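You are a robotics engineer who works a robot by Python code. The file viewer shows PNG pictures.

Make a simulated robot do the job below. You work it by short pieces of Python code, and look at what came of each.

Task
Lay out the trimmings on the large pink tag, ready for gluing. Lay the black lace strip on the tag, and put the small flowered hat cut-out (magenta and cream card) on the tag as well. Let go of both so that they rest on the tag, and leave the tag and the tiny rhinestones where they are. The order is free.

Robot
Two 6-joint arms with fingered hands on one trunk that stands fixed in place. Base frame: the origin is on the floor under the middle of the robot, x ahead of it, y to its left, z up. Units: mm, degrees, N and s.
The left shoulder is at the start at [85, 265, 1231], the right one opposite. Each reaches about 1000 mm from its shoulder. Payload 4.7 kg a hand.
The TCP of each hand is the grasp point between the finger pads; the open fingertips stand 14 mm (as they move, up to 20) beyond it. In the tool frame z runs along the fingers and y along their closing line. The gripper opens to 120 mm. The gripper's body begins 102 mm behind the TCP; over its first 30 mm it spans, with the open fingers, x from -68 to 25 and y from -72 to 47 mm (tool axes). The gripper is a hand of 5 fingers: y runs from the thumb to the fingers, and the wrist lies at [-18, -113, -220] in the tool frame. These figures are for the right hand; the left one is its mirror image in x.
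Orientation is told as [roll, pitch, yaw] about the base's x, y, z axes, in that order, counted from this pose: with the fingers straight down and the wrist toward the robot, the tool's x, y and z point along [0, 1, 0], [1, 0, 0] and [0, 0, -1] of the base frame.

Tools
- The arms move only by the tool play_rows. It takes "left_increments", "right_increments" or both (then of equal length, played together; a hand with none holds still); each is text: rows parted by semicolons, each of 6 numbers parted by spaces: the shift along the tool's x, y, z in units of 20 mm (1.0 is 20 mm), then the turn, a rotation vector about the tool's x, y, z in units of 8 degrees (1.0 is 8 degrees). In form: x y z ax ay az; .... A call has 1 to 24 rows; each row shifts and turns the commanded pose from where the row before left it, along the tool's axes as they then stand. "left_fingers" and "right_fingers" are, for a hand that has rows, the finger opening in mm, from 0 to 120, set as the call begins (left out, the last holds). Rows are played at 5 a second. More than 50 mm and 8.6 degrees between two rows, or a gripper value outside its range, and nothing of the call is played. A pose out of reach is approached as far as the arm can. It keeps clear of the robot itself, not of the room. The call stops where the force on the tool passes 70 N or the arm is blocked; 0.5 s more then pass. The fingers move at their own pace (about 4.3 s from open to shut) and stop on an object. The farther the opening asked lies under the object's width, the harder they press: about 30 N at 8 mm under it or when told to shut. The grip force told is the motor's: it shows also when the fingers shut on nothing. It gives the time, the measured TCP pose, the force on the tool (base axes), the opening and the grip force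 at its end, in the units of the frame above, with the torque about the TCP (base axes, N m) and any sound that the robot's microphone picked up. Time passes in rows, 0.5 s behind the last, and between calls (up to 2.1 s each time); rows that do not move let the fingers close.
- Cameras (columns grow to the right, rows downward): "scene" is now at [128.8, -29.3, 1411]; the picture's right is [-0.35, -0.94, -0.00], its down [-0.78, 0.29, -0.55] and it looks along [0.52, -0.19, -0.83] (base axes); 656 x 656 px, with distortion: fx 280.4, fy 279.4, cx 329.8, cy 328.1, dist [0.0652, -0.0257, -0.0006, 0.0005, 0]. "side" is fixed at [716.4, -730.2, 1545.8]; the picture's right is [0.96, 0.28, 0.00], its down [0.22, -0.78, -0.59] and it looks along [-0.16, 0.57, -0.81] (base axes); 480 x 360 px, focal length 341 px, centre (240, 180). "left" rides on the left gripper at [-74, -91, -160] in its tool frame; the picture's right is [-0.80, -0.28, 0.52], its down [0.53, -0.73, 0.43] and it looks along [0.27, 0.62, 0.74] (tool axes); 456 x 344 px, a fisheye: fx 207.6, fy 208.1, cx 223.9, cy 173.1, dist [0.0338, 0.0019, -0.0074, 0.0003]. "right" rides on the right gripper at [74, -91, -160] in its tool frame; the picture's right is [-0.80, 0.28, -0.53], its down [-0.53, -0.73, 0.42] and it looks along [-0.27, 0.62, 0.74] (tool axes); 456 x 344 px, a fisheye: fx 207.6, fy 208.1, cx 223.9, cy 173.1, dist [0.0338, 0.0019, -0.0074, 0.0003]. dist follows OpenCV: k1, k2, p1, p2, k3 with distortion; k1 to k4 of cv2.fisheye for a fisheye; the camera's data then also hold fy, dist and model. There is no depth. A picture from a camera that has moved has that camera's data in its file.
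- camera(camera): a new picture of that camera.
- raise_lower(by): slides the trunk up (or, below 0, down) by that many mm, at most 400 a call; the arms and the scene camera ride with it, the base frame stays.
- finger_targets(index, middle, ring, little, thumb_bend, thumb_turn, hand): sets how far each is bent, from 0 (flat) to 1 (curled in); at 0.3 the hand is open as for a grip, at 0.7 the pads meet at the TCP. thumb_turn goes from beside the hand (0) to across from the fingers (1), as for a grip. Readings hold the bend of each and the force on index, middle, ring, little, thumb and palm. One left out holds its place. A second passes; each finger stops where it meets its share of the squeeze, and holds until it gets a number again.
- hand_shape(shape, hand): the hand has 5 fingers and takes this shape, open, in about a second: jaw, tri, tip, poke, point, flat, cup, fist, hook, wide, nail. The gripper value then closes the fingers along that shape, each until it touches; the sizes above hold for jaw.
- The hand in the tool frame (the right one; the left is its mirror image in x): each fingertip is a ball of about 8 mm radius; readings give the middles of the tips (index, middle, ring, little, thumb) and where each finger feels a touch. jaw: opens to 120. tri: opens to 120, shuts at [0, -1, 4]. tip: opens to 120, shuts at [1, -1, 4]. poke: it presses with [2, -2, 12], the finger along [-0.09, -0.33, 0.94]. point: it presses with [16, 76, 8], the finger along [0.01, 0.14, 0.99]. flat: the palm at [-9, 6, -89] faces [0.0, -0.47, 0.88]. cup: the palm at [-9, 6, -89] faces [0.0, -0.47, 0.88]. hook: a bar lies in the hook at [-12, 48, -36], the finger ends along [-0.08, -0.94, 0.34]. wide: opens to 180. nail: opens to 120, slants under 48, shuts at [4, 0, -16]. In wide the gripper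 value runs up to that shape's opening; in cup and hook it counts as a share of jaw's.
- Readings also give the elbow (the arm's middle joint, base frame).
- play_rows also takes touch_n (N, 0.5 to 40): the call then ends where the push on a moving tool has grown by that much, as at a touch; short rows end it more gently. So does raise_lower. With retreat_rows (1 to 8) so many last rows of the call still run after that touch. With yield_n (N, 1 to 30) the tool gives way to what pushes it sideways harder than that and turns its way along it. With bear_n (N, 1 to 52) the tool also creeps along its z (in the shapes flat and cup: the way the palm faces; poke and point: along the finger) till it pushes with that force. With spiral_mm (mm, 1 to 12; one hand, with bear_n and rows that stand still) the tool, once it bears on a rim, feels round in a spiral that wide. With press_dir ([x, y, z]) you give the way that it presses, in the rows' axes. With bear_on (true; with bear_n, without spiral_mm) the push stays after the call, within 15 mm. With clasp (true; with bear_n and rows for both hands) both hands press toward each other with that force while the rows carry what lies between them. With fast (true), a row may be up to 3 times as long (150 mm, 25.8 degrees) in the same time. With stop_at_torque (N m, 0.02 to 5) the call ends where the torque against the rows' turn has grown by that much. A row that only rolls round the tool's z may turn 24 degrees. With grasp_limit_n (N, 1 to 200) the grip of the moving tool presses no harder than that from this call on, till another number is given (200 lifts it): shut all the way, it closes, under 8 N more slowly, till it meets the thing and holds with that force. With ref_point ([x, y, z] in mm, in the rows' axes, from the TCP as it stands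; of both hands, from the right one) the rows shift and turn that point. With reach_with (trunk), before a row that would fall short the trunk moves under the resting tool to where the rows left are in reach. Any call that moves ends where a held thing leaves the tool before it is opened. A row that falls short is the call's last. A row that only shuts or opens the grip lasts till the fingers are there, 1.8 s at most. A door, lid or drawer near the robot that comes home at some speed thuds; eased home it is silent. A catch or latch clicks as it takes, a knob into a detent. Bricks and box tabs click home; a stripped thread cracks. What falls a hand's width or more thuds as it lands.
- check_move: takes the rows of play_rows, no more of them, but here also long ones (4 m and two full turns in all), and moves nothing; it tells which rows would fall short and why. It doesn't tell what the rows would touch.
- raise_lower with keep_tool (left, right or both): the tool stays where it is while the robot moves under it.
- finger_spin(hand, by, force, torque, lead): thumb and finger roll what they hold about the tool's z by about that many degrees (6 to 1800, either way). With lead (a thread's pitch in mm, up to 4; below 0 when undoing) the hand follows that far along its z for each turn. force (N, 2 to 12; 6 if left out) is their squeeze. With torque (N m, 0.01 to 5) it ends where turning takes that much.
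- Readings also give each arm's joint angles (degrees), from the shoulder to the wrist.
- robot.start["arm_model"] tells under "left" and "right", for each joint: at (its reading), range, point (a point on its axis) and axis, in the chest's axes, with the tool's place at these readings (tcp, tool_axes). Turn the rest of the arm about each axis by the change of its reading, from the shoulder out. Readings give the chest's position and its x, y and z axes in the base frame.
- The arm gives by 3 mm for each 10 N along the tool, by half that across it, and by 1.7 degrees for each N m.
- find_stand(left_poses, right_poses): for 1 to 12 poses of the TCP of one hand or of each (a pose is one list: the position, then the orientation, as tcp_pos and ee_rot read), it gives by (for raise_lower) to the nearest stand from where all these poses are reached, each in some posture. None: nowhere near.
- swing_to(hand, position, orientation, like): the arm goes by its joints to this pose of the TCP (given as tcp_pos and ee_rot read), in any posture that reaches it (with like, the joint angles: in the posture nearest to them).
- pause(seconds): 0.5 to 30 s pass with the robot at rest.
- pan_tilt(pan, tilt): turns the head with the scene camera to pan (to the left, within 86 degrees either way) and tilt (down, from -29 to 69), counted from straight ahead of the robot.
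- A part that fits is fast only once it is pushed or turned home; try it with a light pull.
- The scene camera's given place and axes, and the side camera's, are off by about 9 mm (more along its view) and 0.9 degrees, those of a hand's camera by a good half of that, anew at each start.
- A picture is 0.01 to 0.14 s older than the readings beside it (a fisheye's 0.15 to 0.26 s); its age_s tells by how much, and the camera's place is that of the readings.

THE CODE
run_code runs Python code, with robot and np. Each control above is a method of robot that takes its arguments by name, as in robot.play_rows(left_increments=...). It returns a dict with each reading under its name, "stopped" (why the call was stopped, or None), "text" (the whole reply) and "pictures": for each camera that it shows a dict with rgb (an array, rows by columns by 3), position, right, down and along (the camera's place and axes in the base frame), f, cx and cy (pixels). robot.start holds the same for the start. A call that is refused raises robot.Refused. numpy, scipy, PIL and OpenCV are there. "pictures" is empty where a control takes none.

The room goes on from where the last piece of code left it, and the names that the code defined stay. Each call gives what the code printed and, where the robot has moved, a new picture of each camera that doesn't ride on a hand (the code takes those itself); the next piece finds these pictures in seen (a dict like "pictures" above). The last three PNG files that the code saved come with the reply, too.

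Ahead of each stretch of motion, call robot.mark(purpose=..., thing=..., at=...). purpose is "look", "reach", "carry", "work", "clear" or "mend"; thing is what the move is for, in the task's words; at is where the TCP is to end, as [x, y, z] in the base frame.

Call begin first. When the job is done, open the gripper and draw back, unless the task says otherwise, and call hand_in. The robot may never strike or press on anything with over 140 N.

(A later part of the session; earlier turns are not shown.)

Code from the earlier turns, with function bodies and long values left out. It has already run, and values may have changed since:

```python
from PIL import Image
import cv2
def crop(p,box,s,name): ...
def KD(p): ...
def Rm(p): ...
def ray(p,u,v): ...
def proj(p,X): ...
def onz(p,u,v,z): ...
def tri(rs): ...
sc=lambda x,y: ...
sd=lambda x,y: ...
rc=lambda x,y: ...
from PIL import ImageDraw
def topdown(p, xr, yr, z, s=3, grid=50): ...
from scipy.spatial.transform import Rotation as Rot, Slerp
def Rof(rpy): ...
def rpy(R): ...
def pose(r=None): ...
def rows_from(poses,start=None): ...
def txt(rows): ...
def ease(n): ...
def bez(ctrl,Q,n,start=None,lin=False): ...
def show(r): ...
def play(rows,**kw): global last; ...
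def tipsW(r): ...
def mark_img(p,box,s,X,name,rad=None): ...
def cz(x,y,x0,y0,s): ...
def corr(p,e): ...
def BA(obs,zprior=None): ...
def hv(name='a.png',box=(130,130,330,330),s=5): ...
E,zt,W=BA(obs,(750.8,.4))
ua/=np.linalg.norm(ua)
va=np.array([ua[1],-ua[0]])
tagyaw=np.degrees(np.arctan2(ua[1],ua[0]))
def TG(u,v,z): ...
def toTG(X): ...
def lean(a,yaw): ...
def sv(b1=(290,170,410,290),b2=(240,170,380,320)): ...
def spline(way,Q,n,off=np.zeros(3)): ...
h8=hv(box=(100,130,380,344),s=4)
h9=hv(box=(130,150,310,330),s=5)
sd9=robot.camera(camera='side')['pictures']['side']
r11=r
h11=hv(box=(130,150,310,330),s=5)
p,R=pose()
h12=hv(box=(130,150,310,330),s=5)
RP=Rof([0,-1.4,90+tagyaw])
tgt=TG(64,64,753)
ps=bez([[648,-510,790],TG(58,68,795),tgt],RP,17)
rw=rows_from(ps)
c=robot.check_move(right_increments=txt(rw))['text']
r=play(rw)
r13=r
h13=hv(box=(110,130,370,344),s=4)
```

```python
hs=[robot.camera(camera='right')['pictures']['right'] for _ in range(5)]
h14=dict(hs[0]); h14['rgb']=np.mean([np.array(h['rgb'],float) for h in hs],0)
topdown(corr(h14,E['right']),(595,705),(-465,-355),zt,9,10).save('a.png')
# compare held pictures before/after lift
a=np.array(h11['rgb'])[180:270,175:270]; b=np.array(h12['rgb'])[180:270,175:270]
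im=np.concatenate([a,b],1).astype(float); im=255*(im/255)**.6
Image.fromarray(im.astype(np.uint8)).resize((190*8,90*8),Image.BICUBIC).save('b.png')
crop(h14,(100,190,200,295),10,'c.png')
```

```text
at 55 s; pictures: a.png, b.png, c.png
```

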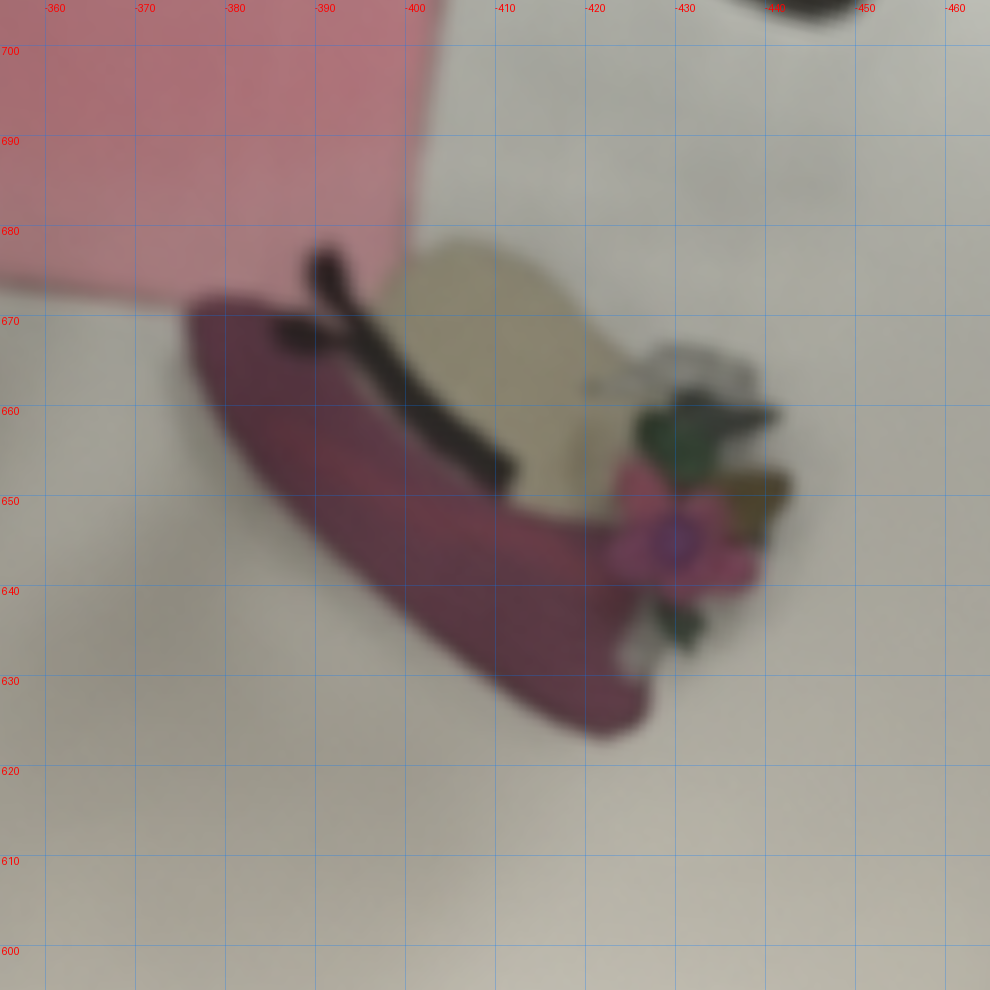

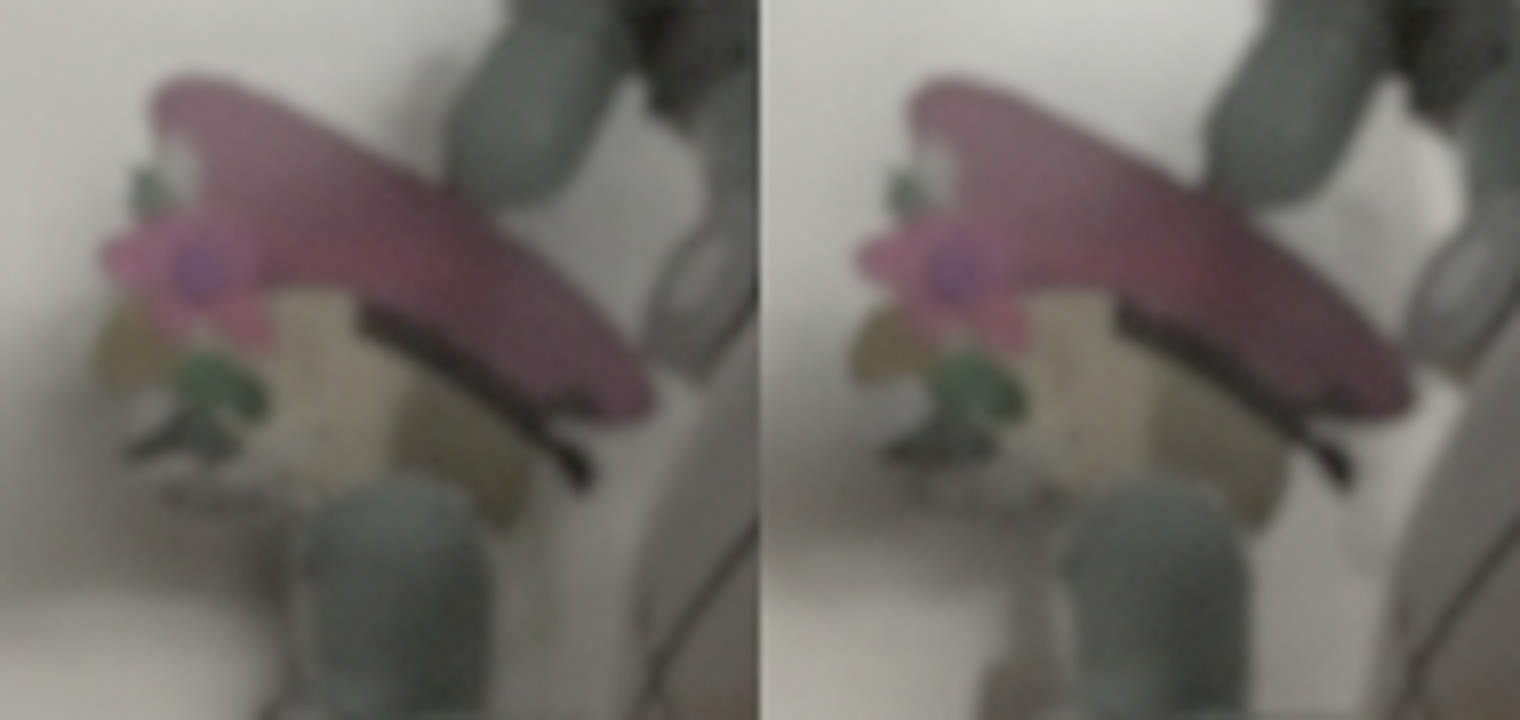

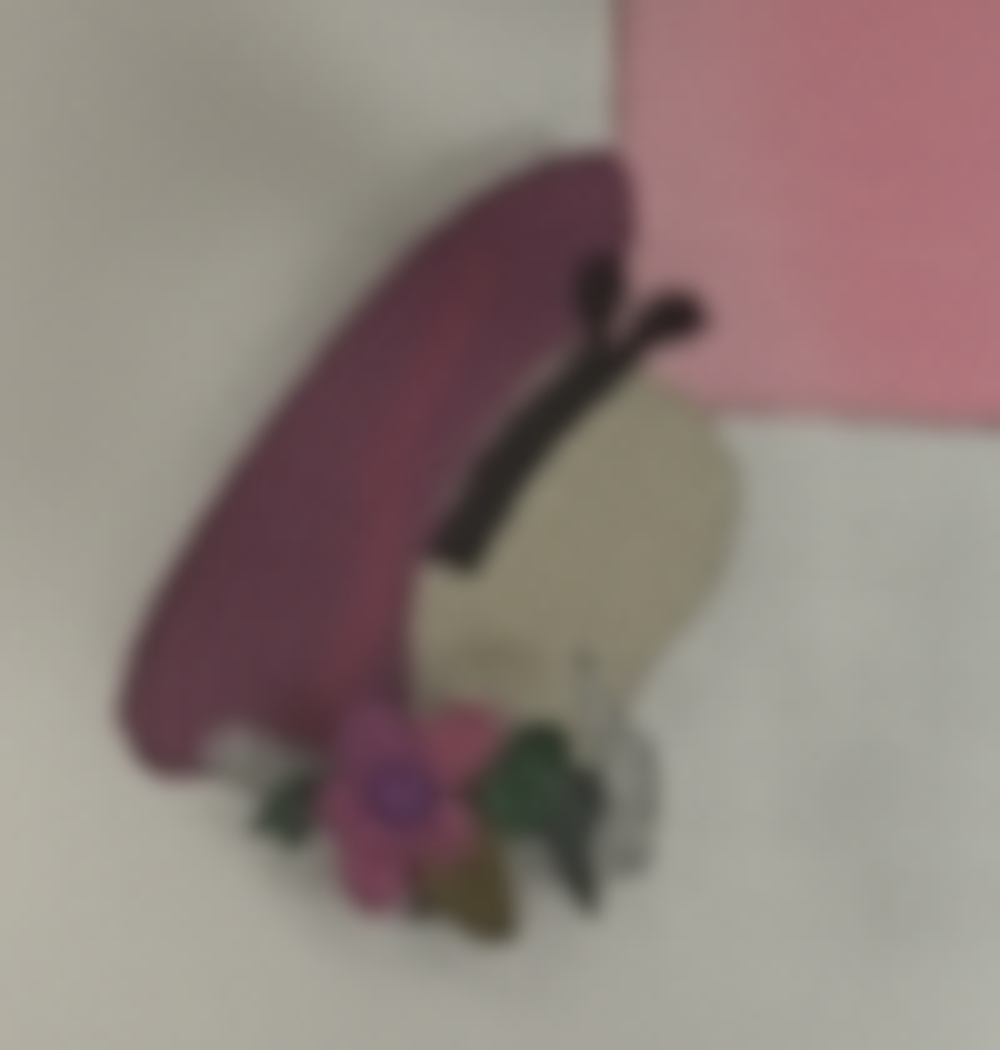

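```python
px=np.array([(186,312),(195,372),(235,452),(310,530),(400,612),(500,690),(570,732),(610,740),(648,715),(655,672),(692,652),(706,622),(757,585),(793,485),(780,415),(755,372),(690,345),(625,355),(585,320),(535,265),(465,238),(410,260),(325,245),(275,303),(220,295)],float)
OUT=np.c_[705-px[:,1]/9,-355-px[:,0]/9]
m=cv2.moments(OUT.astype(np.float32)); com=np.array([m['m10'],m['m01']])/m['m00']; print('com',com)
yg=-42; n=np.array([np.cos(np.radians(yg)),np.sin(np.radians(yg))]); t=np.array([-n[1],n[0]]) # t = tool +x
print(np.c_[(OUT-com)@t,(OUT-com)@n].T)
mid=com+2.5*t+0.3*n
for ye in (-70,-80,-90):
    Q=Rot.from_euler('z',ye-yg,degrees=True).as_matrix()[:2,:2]; o=(OUT-com)@Q.T
    print(ye,(o@va).min(),(o@va).max(),(o@ua).min(),(o@ua).max())
test=[([654,-409,770],Rof([0,-1.2,-42])),([654,-409,743],Rof([0,-1.2,-42])),([700,-392,750],Rof([0,-1.2,-62])),(TG(70,65,745),Rof([0,-1.2,-85])),(TG(70,65,790),Rof([0,-1.2,-85])),(TG(25,18,745),Rof([0,-1.2,-98]))]
print(robot.check_move(right_increments=txt(rows_from(test)))['text'])
```

```text
com [ 653.2 -411.1]
[[ 37.8  32.5  23.3  11.3  -2.2 -16.3 -25.2 -29.1 -30.4 -27.7 -29.3 -28.2
  -29.7 -25.2 -19.  -13.7  -6.3  -1.7   4.2  12.4  20.2  23.1  31.3  31.1
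   36.2]
 [-11.  -15.2 -18.9 -19.7 -19.8 -18.8 -17.1 -14.8  -9.9  -5.8  -1.4   2.1
    9.   19.9  24.7  26.4  23.8  18.1  18.1  18.9  15.9  10.    4.9  -3.6
   -7. ]]
-70 -28.673495112612205 30.696114510049856 -32.61030726659547 29.9343337704499
-80 -25.099139356530277 29.32278117992148 -32.20475418169063 32.58331820353835
-90 -21.870279119984286 28.017184458066037 -31.421056021883054 35.90687960036254
every row is in reach
right fingertips at the last pose, as now bent (base frame): [[707.0, -332.0, 760.0], [694.0, -316.0, 802.0], [676.0, -309.0, 812.0], [663.0, -306.0, 819.0], [709.0, -310.0, 762.0]]
at 55 s; pictures: scene, side
```

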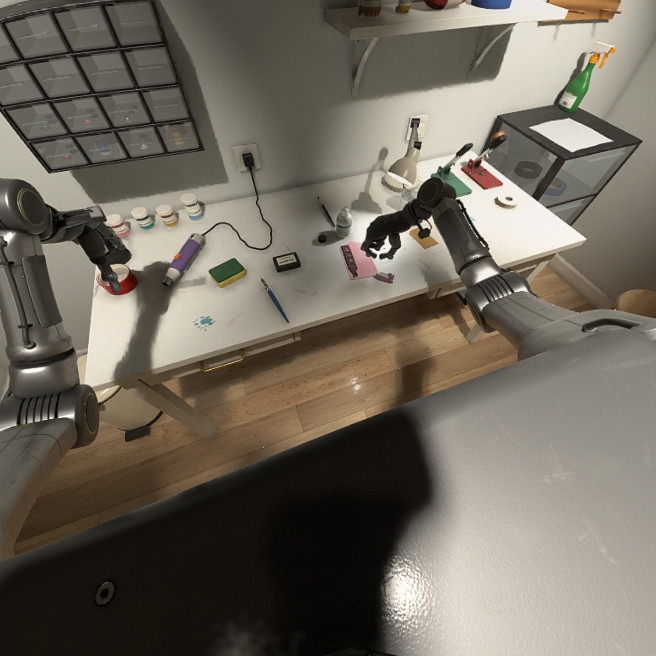

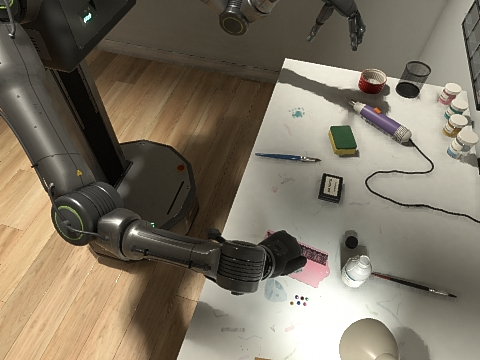

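```python
G=com+3.5*t+0.0*n; RG=Rof([0,-1.0,yg])
ps=bez([[690,-408,785],[G[0],G[1],780],[G[0],G[1],753]],RG,17)
rw=rows_from(ps); print(np.abs(rw).max(0))
robot.mark(purpose='mend',thing='flowered hat cut-out',at=[float(G[0]),float(G[1]),743.])
r=play(rw,right_fingers=47); r15=r
h15=hv(box=(130,150,310,330),s=5)
im=topdown(corr(h15,E['right']),(595,705),(-465,-355),zt,9,10); d=ImageDraw.Draw(im)
for X in tipsW(r15)[[0,4]]:
    c,rr=(-355-X[1])*9,(705-X[0])*9; d.ellipse([c-72,rr-72,c+72,rr+72],outline=(255,0,0))
d.line([((-355-X[1])*9,(705-X[0])*9) for X in tipsW(r15)[[0,4]]],fill=(255,0,0))
d.polygon([tuple(v) for v in px],outline=(0,255,0)); im.save('b.png')
print(G,tipsW(r15))
```

```text
[0.2 0.3 0.2 0.  0.  1. ]
stopped: None clock 59.7
  right_tcp_pos [654.6, -408.0, 755.3]
  right_ee_rot [-0.1, -1.0, -41.9]
  right_ft_force [0.1, -0.1, 0.4]
  right_moment [0.0, 0.01, 0.02]
  right_grip_width 48.0
  right_grip_force 0.0
  right_shape nail
  right_bend [0.64, 0.93, 0.95, 0.96, 0.43, 1.0]
  right_finger forces [0.0, 0.0, 0.1, 0.0, 0.0, 0.0]
  right_fingertips [[0.9, 32.2, -14.2], [-11.2, -4.5, -56.6], [-29.6, -9.1, -66.5], [-43.3, -9.8, -73.5], [1.1, -33.2, -17.9]]
  right_joint angles [19.6, 17.0, 0.0, 99.2, -9.5, -90.8, 43.7]
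  right_elbow [252.2, -378.9, 852.9]
  chest position [5.3, 0.4, 1224.8]
  ["right joints allow a turn about the tool's z of: [50.0, -170.0]"]
[ 655.6 -408.5] [[ 679.  -428.6  770.1]
 [ 643.1 -412.6  811.8]
 [ 627.3 -423.1  821.7]
 [ 617.5 -432.7  828.7]
 [ 630.4 -384.8  772.6]]
at 60 s; pictures: scene, side, a.png, b.png
```

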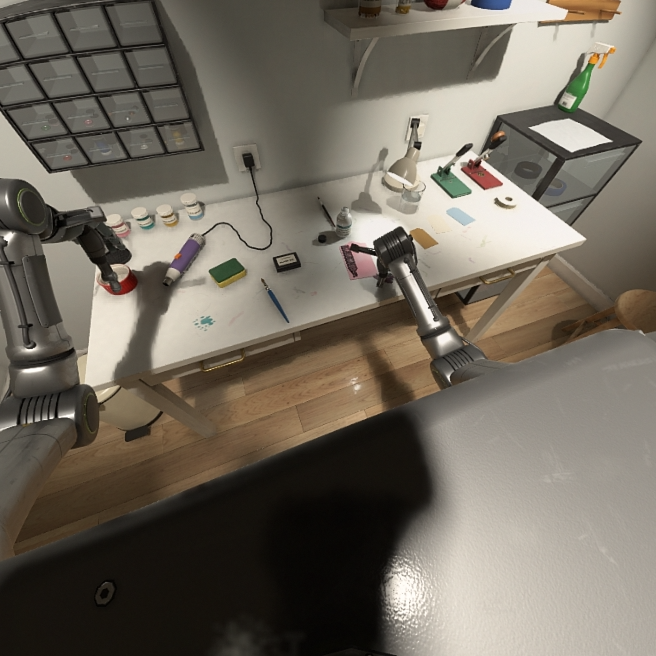

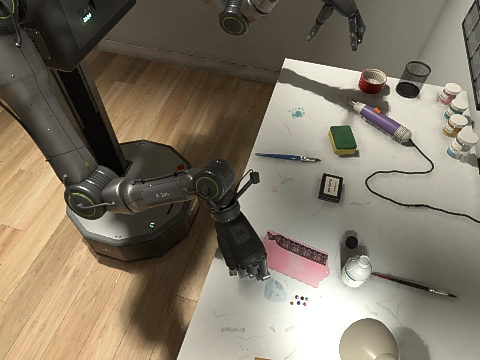

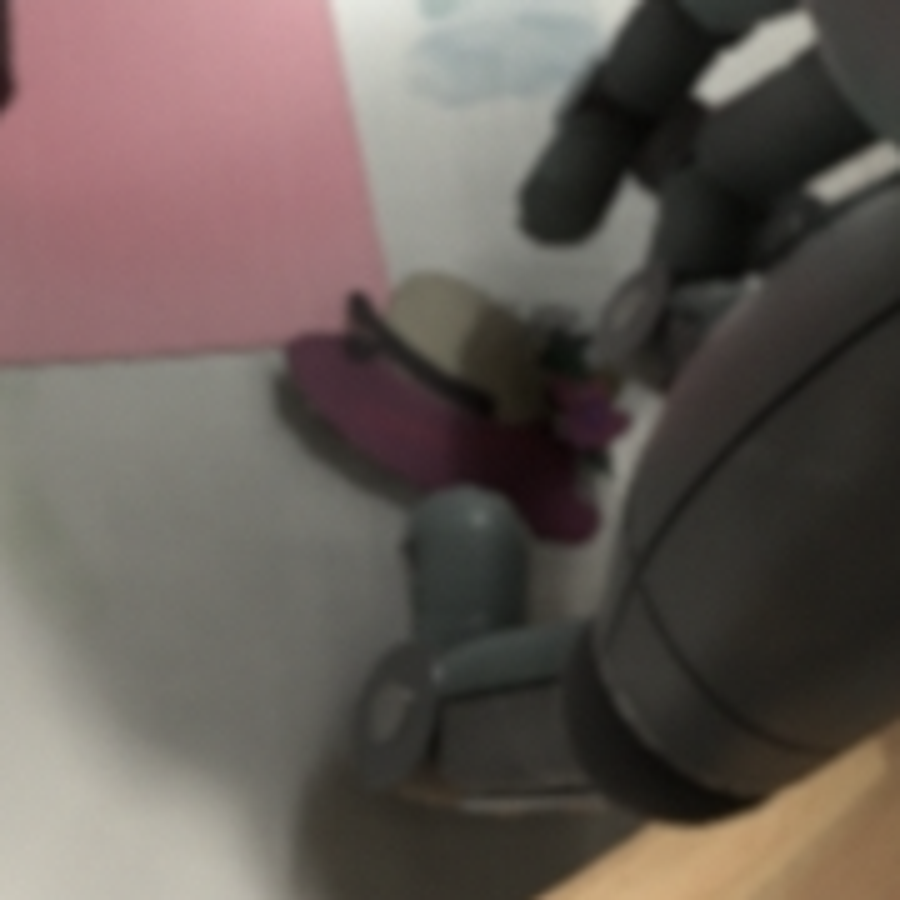

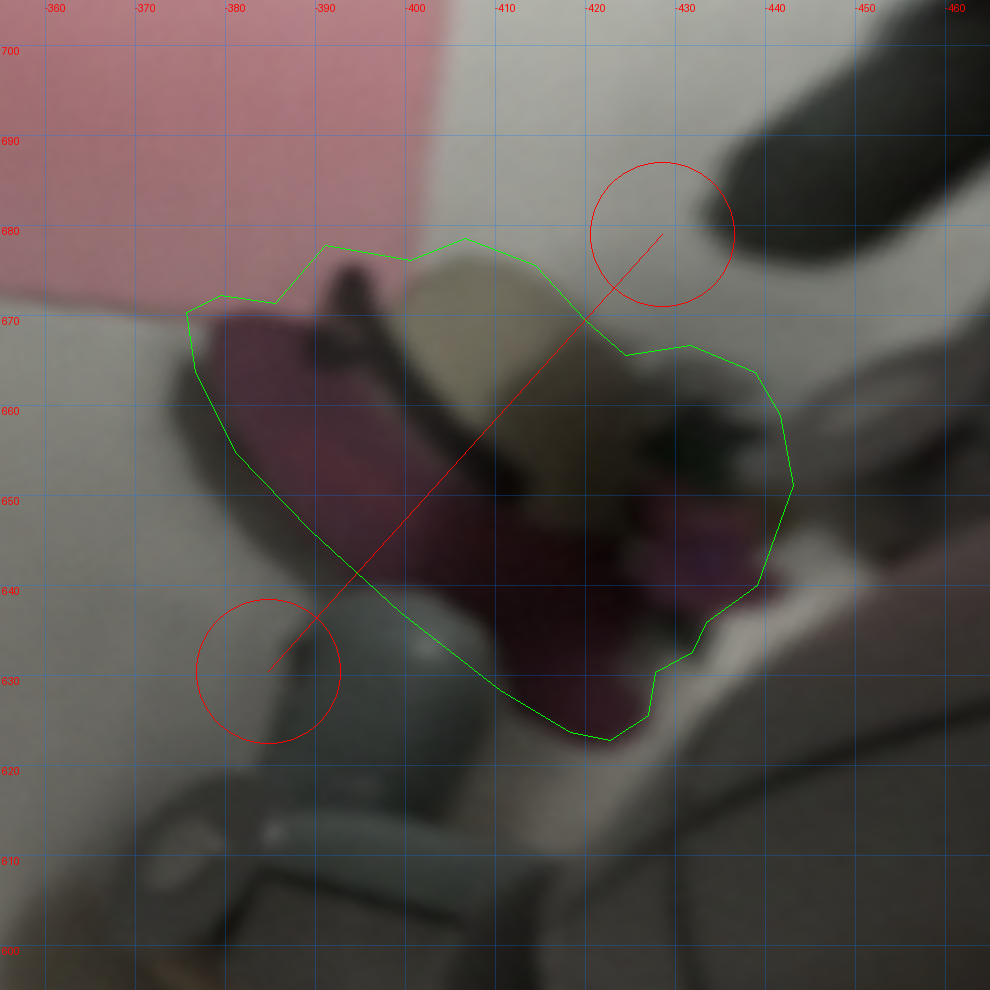

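```python
G=com+2.5*t+0.2*n
robot.mark(purpose='mend',thing='flowered hat cut-out',at=[float(G[0]),float(G[1]),743.])
ps=[([G[0],G[1],z],RG) for z in (752,749,747,745.5,744.3,743.2,742.1,741,740)]
r=play(rows_from(ps),touch_n=2.5)
r=play(np.zeros((4,6)),bear_n=3)
ff=r['right_finger forces']
if ff[0]>.4 and ff[4]>.4:
    r=play(np.zeros((6,6)),bear_n=3,right_fingers=0,grasp_limit_n=3.5)
r16=r
h16=hv(box=(130,150,310,330),s=5)
```

```text
stopped: stopped in row 8 (right hand): the force on the tool changed by as much as was asked; the commanded pose now lies on the row's line, as far along as the tool got clock 61.8
  right_tcp_pos [657.4, -409.3, 744.0]
  right_ee_rot [0.0, -1.1, -41.9]
  right_ft_force [-0.1, -0.5, 1.4]
  right_moment [0.01, -0.03, 0.0]
  right_grip_width 47.2
  right_grip_force 0.1
  right_shape nail
  right_bend [0.64, 0.93, 0.95, 0.96, 0.43, 1.0]
  right_finger forces [1.9, 0.1, 0.0, 0.0, 0.0, 0.1]
  right_fingertips [[2.1, 32.0, -14.6], [-11.2, -4.5, -56.6], [-29.6, -9.1, -66.5], [-43.3, -9.8, -73.5], [1.1, -33.2, -17.9]]
  right_touch [[5.1, 28.2, -6.7], None, None, None, None]
  right_joint angles [19.1, 16.7, 0.0, 97.9, -9.8, -88.9, 44.0]
  right_elbow [247.2, -381.8, 849.1]
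  chest position [5.2, 0.4, 1224.7]
  ["right joints allow a turn about the tool's z of: [60.0, -180.0]", "stopped in row 8 (right hand): the force on the tool changed by as much as was asked; the commanded pose now lies on the row's line, as far along as the tool got"]
stopped: None clock 62.8
  right_tcp_pos [657.7, -409.2, 743.7]
  right_ee_rot [0.0, -1.0, -41.9]
  right_ft_force [-0.4, -0.8, 2.9]
  right_mean force [-0.42, -0.02, 2.3]
  right_moment [-0.03, -0.04, -0.01]
  right_grip_width 48.0
  right_grip_force 0.1
  right_shape nail
  right_bend [0.64, 0.93, 0.95, 0.96, 0.43, 1.0]
  right_finger forces [2.5, 0.1, 0.1, 0.0, 0.7, 0.0]
  right_fingertips [[2.1, 32.0, -14.6], [-11.2, -4.5, -56.6], [-29.6, -9.1, -66.5], [-43.3, -9.8, -73.5], [1.1, -33.2, -17.9]]
  right_touch [[6.2, 27.8, -5.9], None, None, None, [1.4, -33.0, -7.2]]
  right_joint angles [19.2, 16.7, 0.0, 97.7, -9.7, -88.9, 44.0]
  right_elbow [250.9, -380.9, 851.9]
  chest position [4.9, 0.6, 1224.8]
  ["right joints allow a turn about the tool's z of: [60.0, -180.0]"]
stopped: None clock 65.0
  right_tcp_pos [657.0, -409.5, 742.8]
  right_ee_rot [0.0, -1.0, -41.9]
  right_ft_force [1.5, 0.2, 2.4]
  right_mean force [0.49, -0.05, 2.82]
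  right_moment [0.01, -0.01, 0.01]
  right_grip_width 31.3
  right_grip_force 3.6
  right_shape nail
  right_bend [0.71, 0.97, 0.99, 1.0, 0.48, 1.0]
  right_finger forces [8.1, 0.1, 0.0, 0.1, 7.6, 0.0]
  right_fingertips [[2.4, 23.2, -15.0], [-11.1, -4.2, -63.4], [-30.2, -7.3, -73.5], [-43.4, -8.9, -79.7], [2.0, -25.9, -16.9]]
  right_touch [[1.9, 18.1, -8.5], None, None, None, [3.9, -20.6, -9.2]]
  right_joint angles [19.1, 16.7, 0.0, 97.7, -9.7, -88.8, 44.0]
  right_elbow [250.9, -380.9, 851.9]
  chest position [5.1, 0.5, 1224.8]
  ["right joints allow a turn about the tool's z of: [60.0, -180.0]"]
at 65 s; pictures: scene, side, a.png
```

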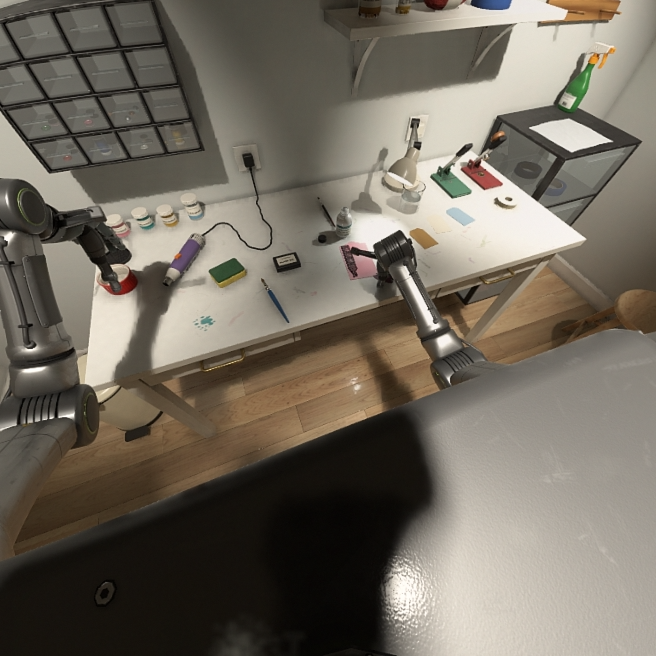

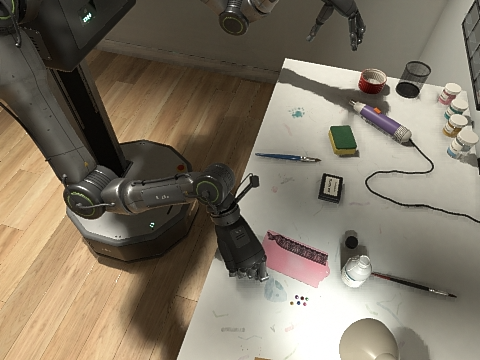

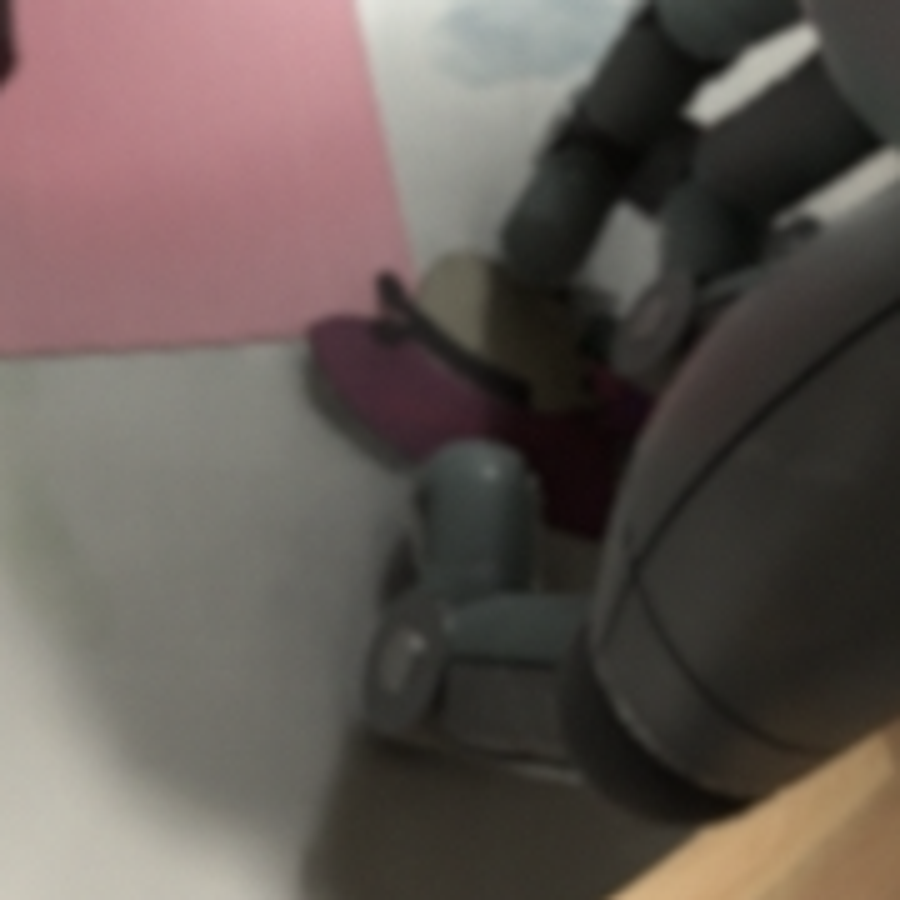

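```python
RP=Rof([0,-1.0,-88]); p,R=pose()
off=np.array([-4.9,-1.7,0]); tgt=TG(68,62,746.5)-RP@off; tgt[2]=746.5
sl=Slerp([0,1],Rot.from_matrix([R,RP]))
fr=np.r_[0,0.01,ease(10),1]; zs=[747,751,753,754,754,754,754,754,753.5,752.5,751,748.5,746.5]
ps=[(np.r_[(p+(tgt-p)*f)[:2],z],sl(min(f,1)).as_matrix()) for f,z in zip(fr,zs)]
rw=rows_from(ps); print(tgt,np.abs(rw).max(0))
robot.mark(purpose='carry',thing='flowered hat cut-out',at=[float(v) for v in tgt])
r=play(rw); r17=r
h17=hv(box=(110,130,370,344),s=4)
topdown(corr(h17,E['right']),(660,860),(-460,-280),zt,5,20).save('b.png')
topdown(corr(robot.camera(camera='side')['pictures']['side'],E['side']),(640,880),(-480,-260),zt,4,20).save('c.png')
```

```text
[ 745.3 -374.8  746.5] [0.6 0.2 0.2 0.  0.  0.8]
stopped: None clock 68.2
  right_tcp_pos [744.6, -374.9, 745.4]
  right_ee_rot [0.2, -1.0, -88.1]
  right_ft_force [0.5, 0.5, 0.2]
  right_moment [-0.01, -0.01, -0.02]
  right_grip_width 31.0
  right_grip_force 3.3
  right_shape nail
  right_bend [0.71, 0.97, 0.99, 1.0, 0.48, 1.0]
  right_finger forces [6.6, 0.0, 0.0, 0.0, 7.0, 0.0]
  right_fingertips [[2.4, 23.2, -15.0], [-11.1, -4.2, -63.4], [-30.2, -7.3, -73.5], [-43.4, -8.9, -79.7], [2.0, -25.9, -16.9]]
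  right_touch [[1.1, 17.8, -9.4], None, None, None, [5.8, -21.1, -9.4]]
  right_joint angles [42.4, 9.4, 0.0, 60.1, -27.2, -101.8, 87.9]
  right_elbow [393.7, -293.4, 936.1]
  chest position [6.5, -0.6, 1225.8]
  ["right joints allow a turn about the tool's z of: [30.0, -170.0]"]
at 68 s; pictures: scene, side, a.png, b.png, c.png
```

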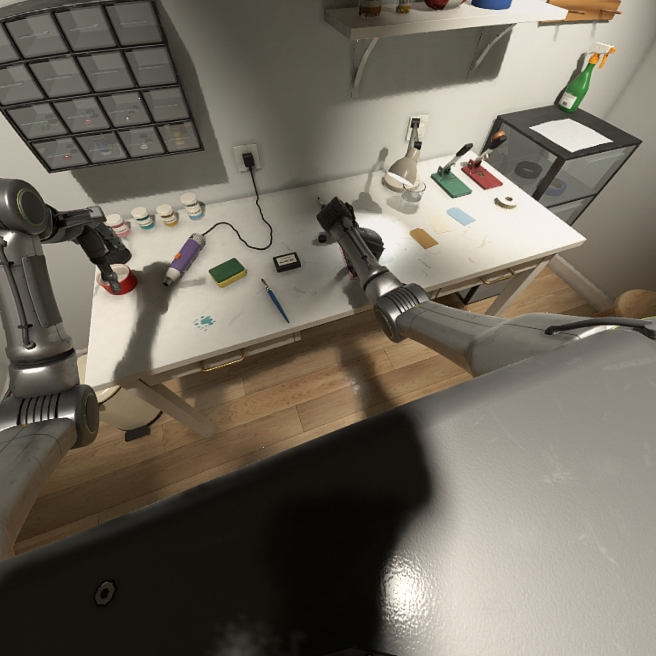

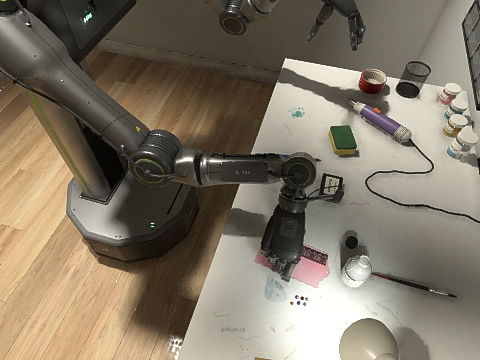

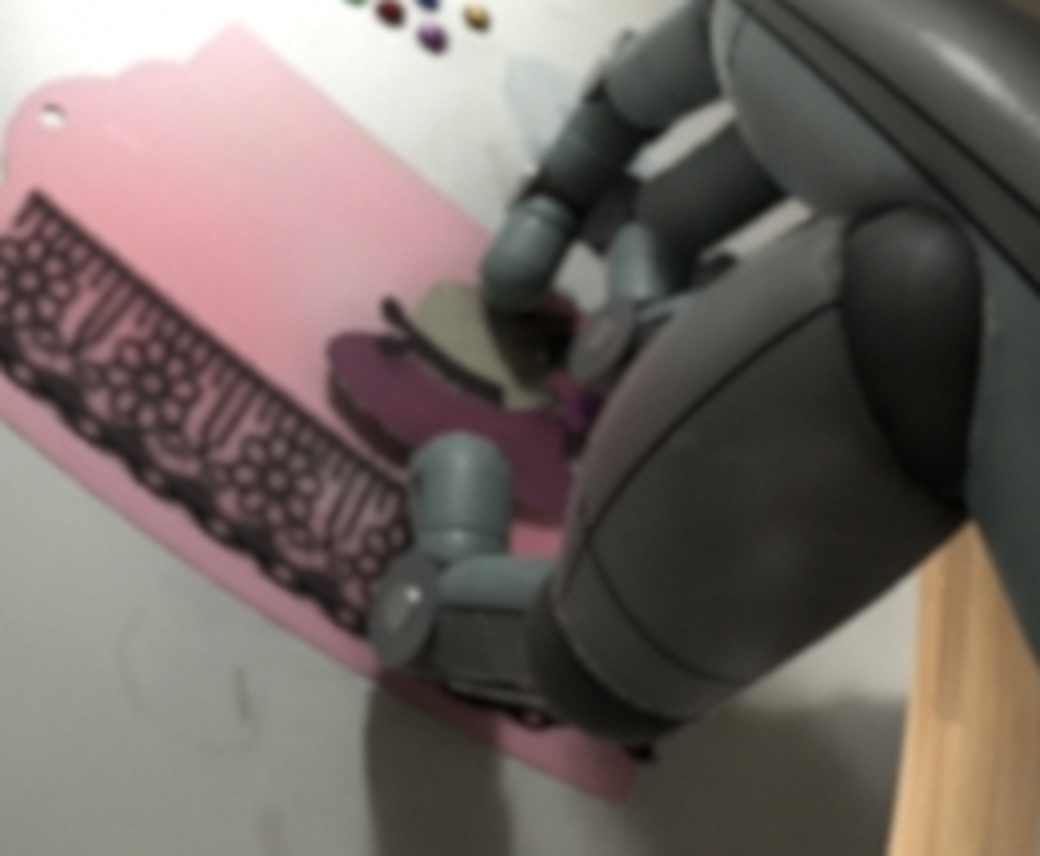

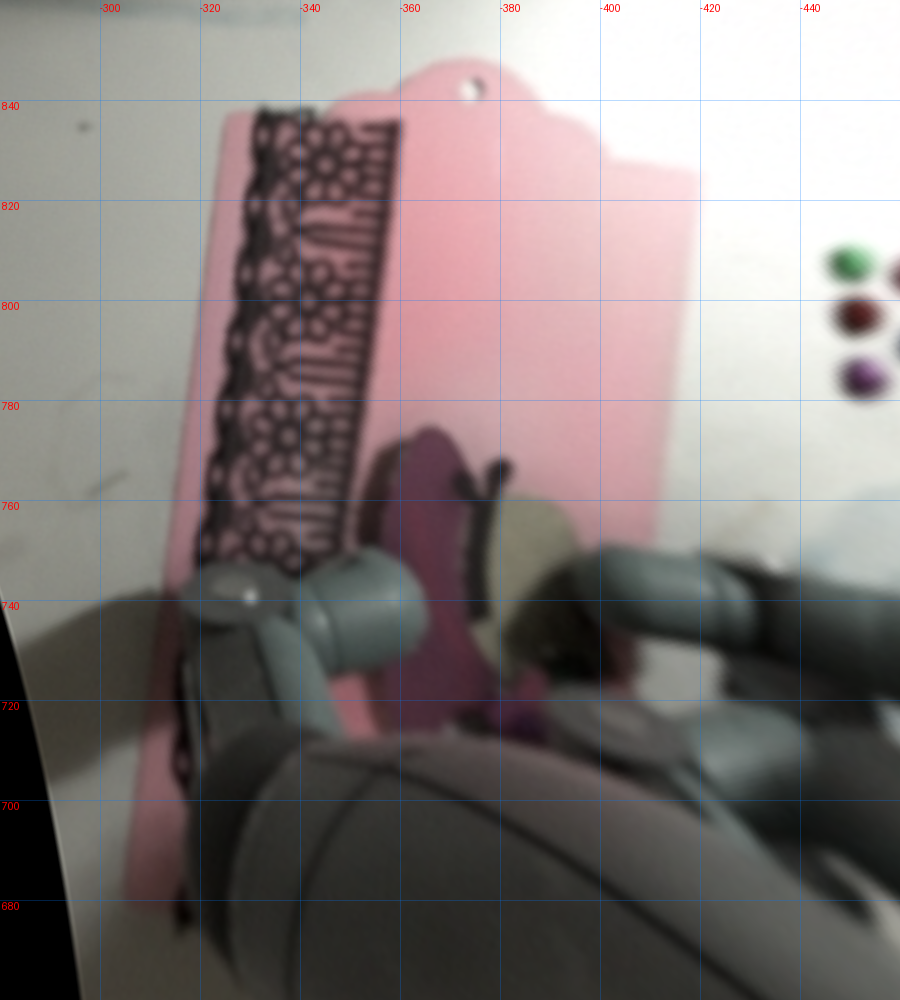

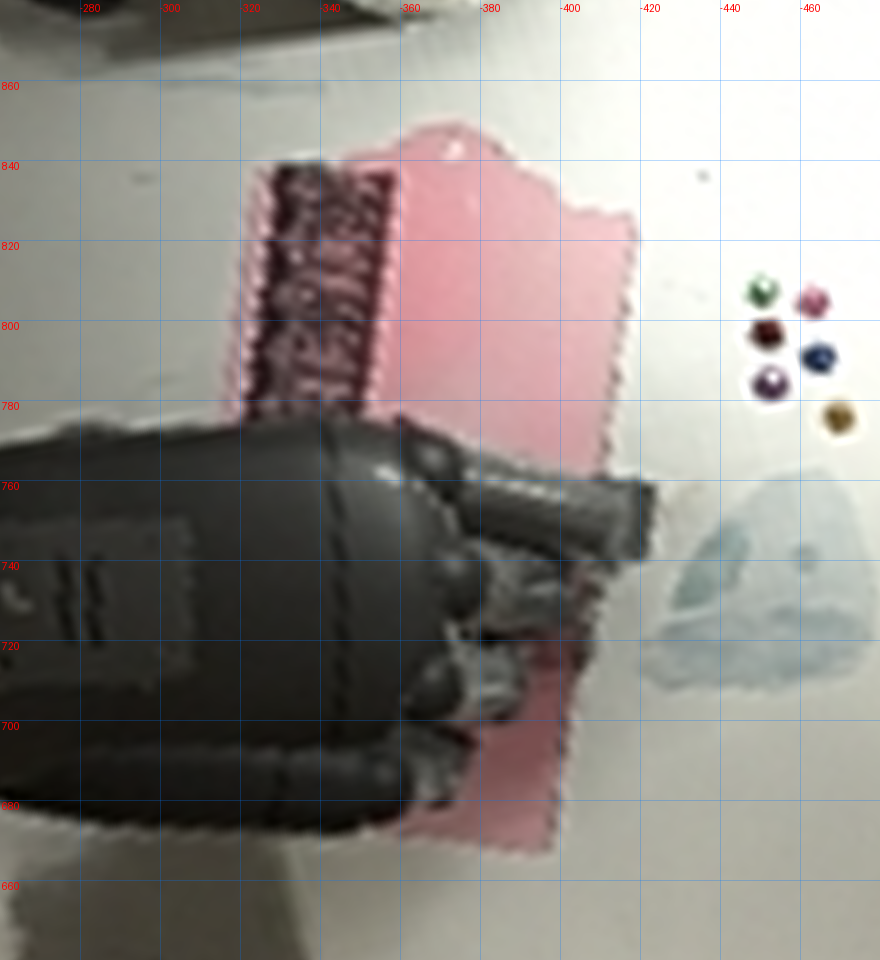

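```python
p,R=pose()
robot.mark(purpose='clear',thing='flowered hat cut-out',at=[float(p[0]),float(p[1]),780.])
rw=np.r_[np.zeros((5,6)),rows_from(bez([[p[0],p[1],780]],R,6))]
r=play(rw,right_fingers=43); r18=r
h18=hv(box=(110,130,370,344),s=4)
topdown(corr(h18,E['right']),(660,860),(-460,-280),zt,5,20).save('b.png')
topdown(corr(robot.camera(camera='side')['pictures']['side'],E['side']),(640,880),(-480,-260),zt,4,20).save('c.png')
```

```text
stopped: None clock 71.2
  right_tcp_pos [746.4, -374.2, 778.9]
  right_ee_rot [0.2, -1.0, -88.1]
  right_ft_force [0.2, 0.3, -0.6]
  right_moment [0.02, 0.01, -0.03]
  right_grip_width 43.2
  right_grip_force 0.1
  right_shape nail
  right_bend [0.66, 0.93, 0.95, 0.96, 0.46, 1.0]
  right_finger forces [0.1, 0.0, 0.1, 0.0, 0.0, 0.0]
  right_fingertips [[2.6, 30.3, -15.0], [-11.1, -4.5, -55.8], [-29.5, -9.0, -65.9], [-42.8, -9.1, -73.9], [3.1, -31.7, -17.1]]
  right_joint angles [43.1, 10.0, 0.0, 64.7, -27.2, -106.3, 85.2]
  right_elbow [400.4, -298.6, 941.5]
  chest position [6.6, -0.5, 1225.7]
  ["right joints allow a turn about the tool's z of: [40.0, -180.0]"]
at 71 s; pictures: scene, side, a.png, b.png, c.png
```

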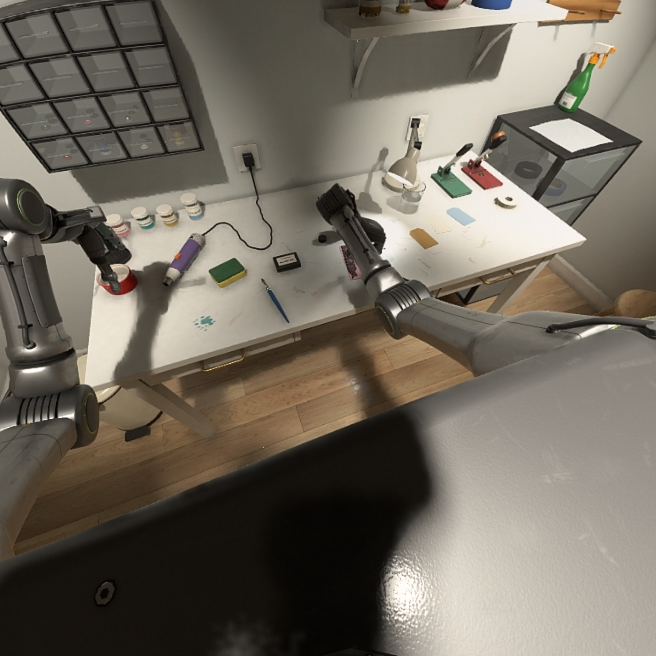

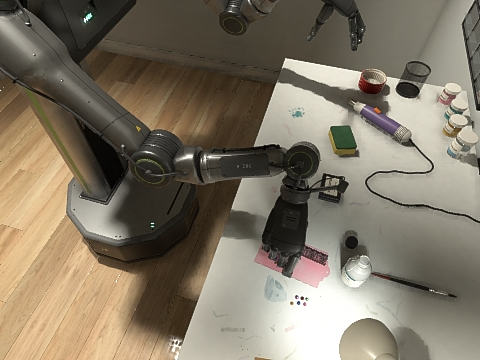

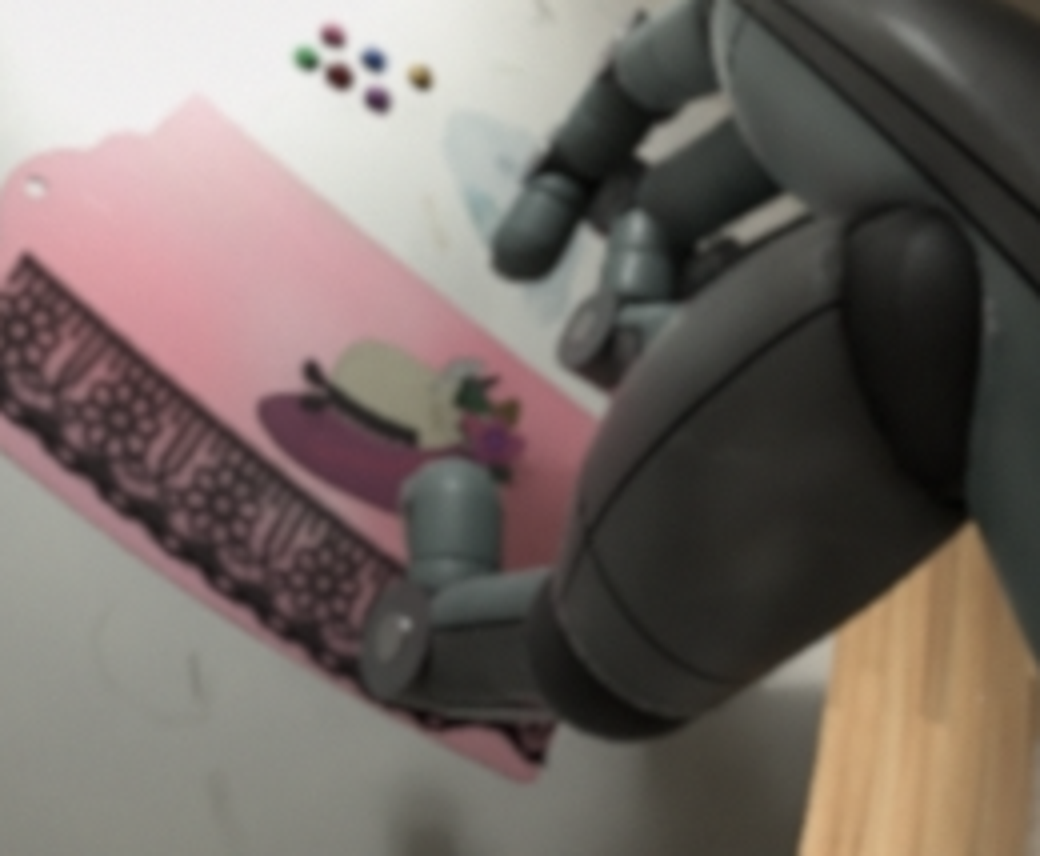

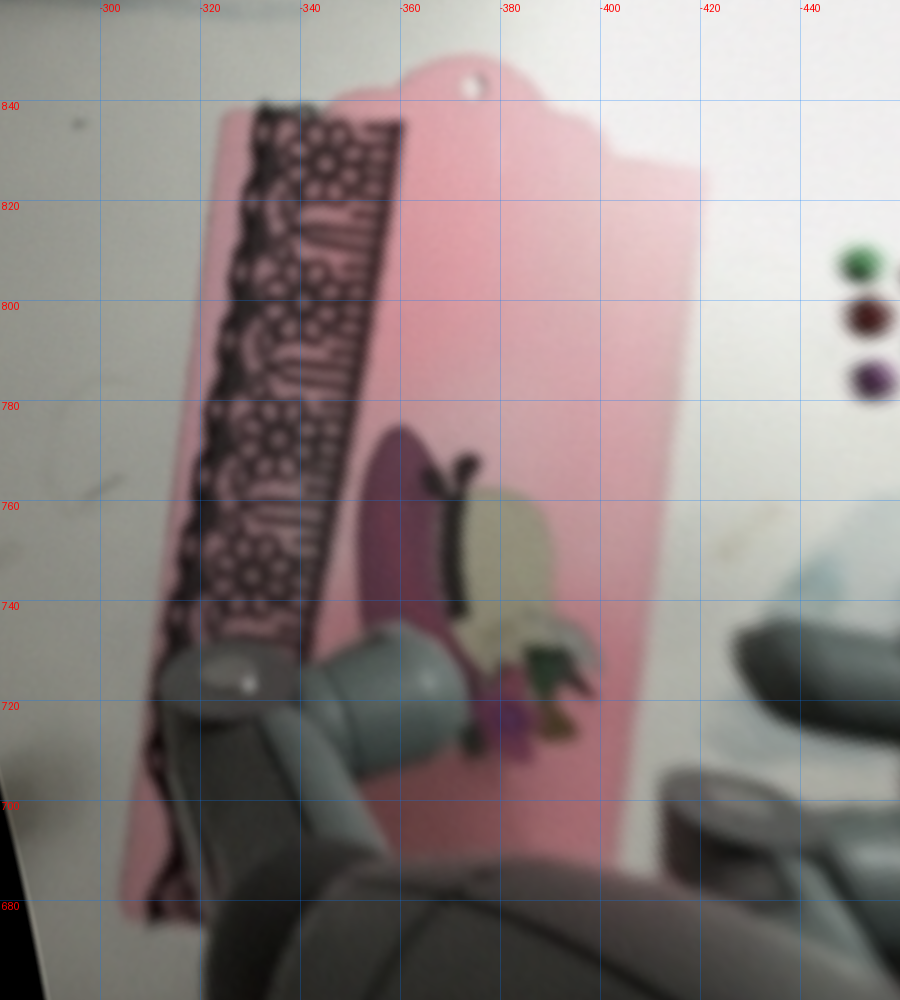

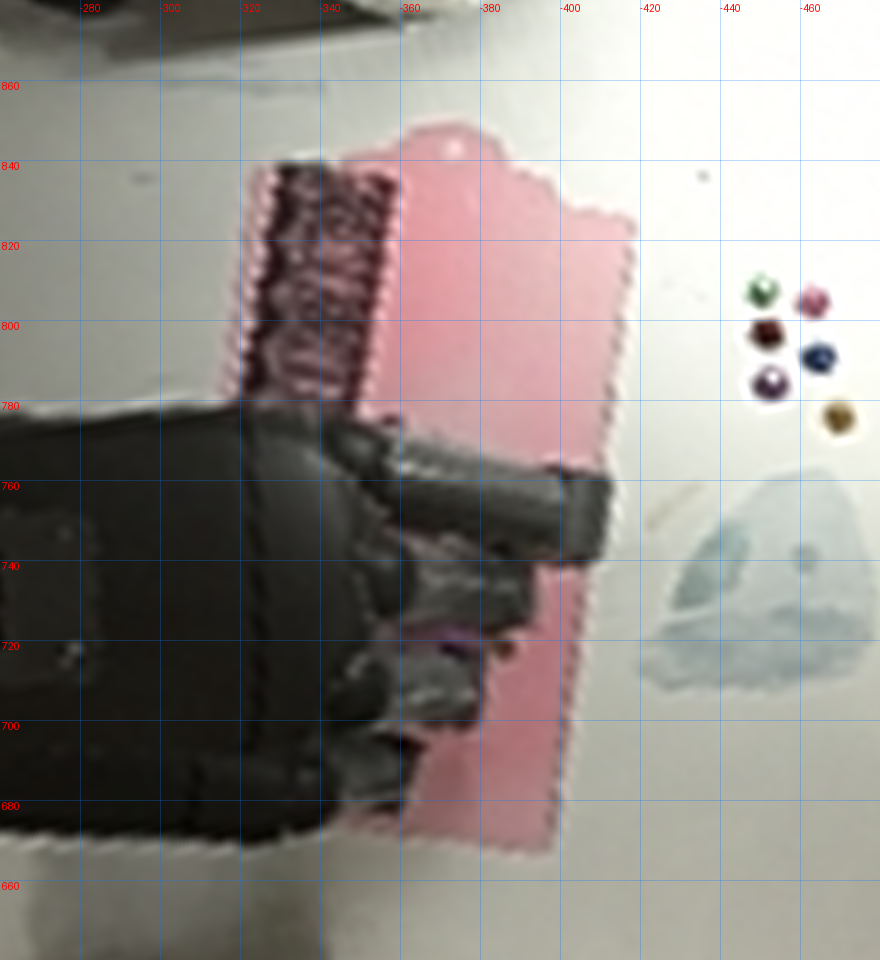

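```python
def cc(p,box,s):
    im=Image.fromarray(np.array(p['rgb']).astype(np.uint8)).crop(box); return im.resize((im.width*s,im.height*s),Image.LANCZOS)
ims=[cc(h8,(185,200,265,280),7),cc(h13,(155,125,235,205),7)]
uv=proj(corr(h9,E['right']),[705,-322,752])[0].astype(int); ims.append(cc(h9,(uv[0]-28,uv[1]-28,uv[0]+28,uv[1]+28),10))
ims.append(cc(sd9,(258,220,298,260),14))
M=Image.new('RGB',(1120,1120))
for i,m_ in enumerate(ims): M.paste(m_,(560*(i%2),560*(i//2)))
M.save('a.png')
c8,c13=corr(h8,E['right']),corr(h13,E['right']); c18=corr(h18,E['right'])
for nm,a,b,c in [('corner L',(382,342),(228,60),(543,765)),('bump',(497,382),(342,71),(428,727)),('tag',(385,309),(219,39),(530,787))]:
    print(nm,tri([ray(c8,*cz(*a,100,130,4)),ray(c13,*cz(*b,110,130,4)),ray(c18,*cz(*c,110,130,4))]))
crop(robot.camera(camera='scene')['pictures']['scene'],(330,235,380,285),16,'b.png')
```

```text
corner L (array([ 680.5, -311.1,  755.3]), [1.1, 1.1, 2.3])
bump (array([ 712.9, -310.5,  755.5]), [0.8, 1.9, 1.6])
tag (array([ 679.8, -303.6,  753.4]), [0.4, 0.7, 0.4])
at 71 s; pictures: a.png, b.png
```

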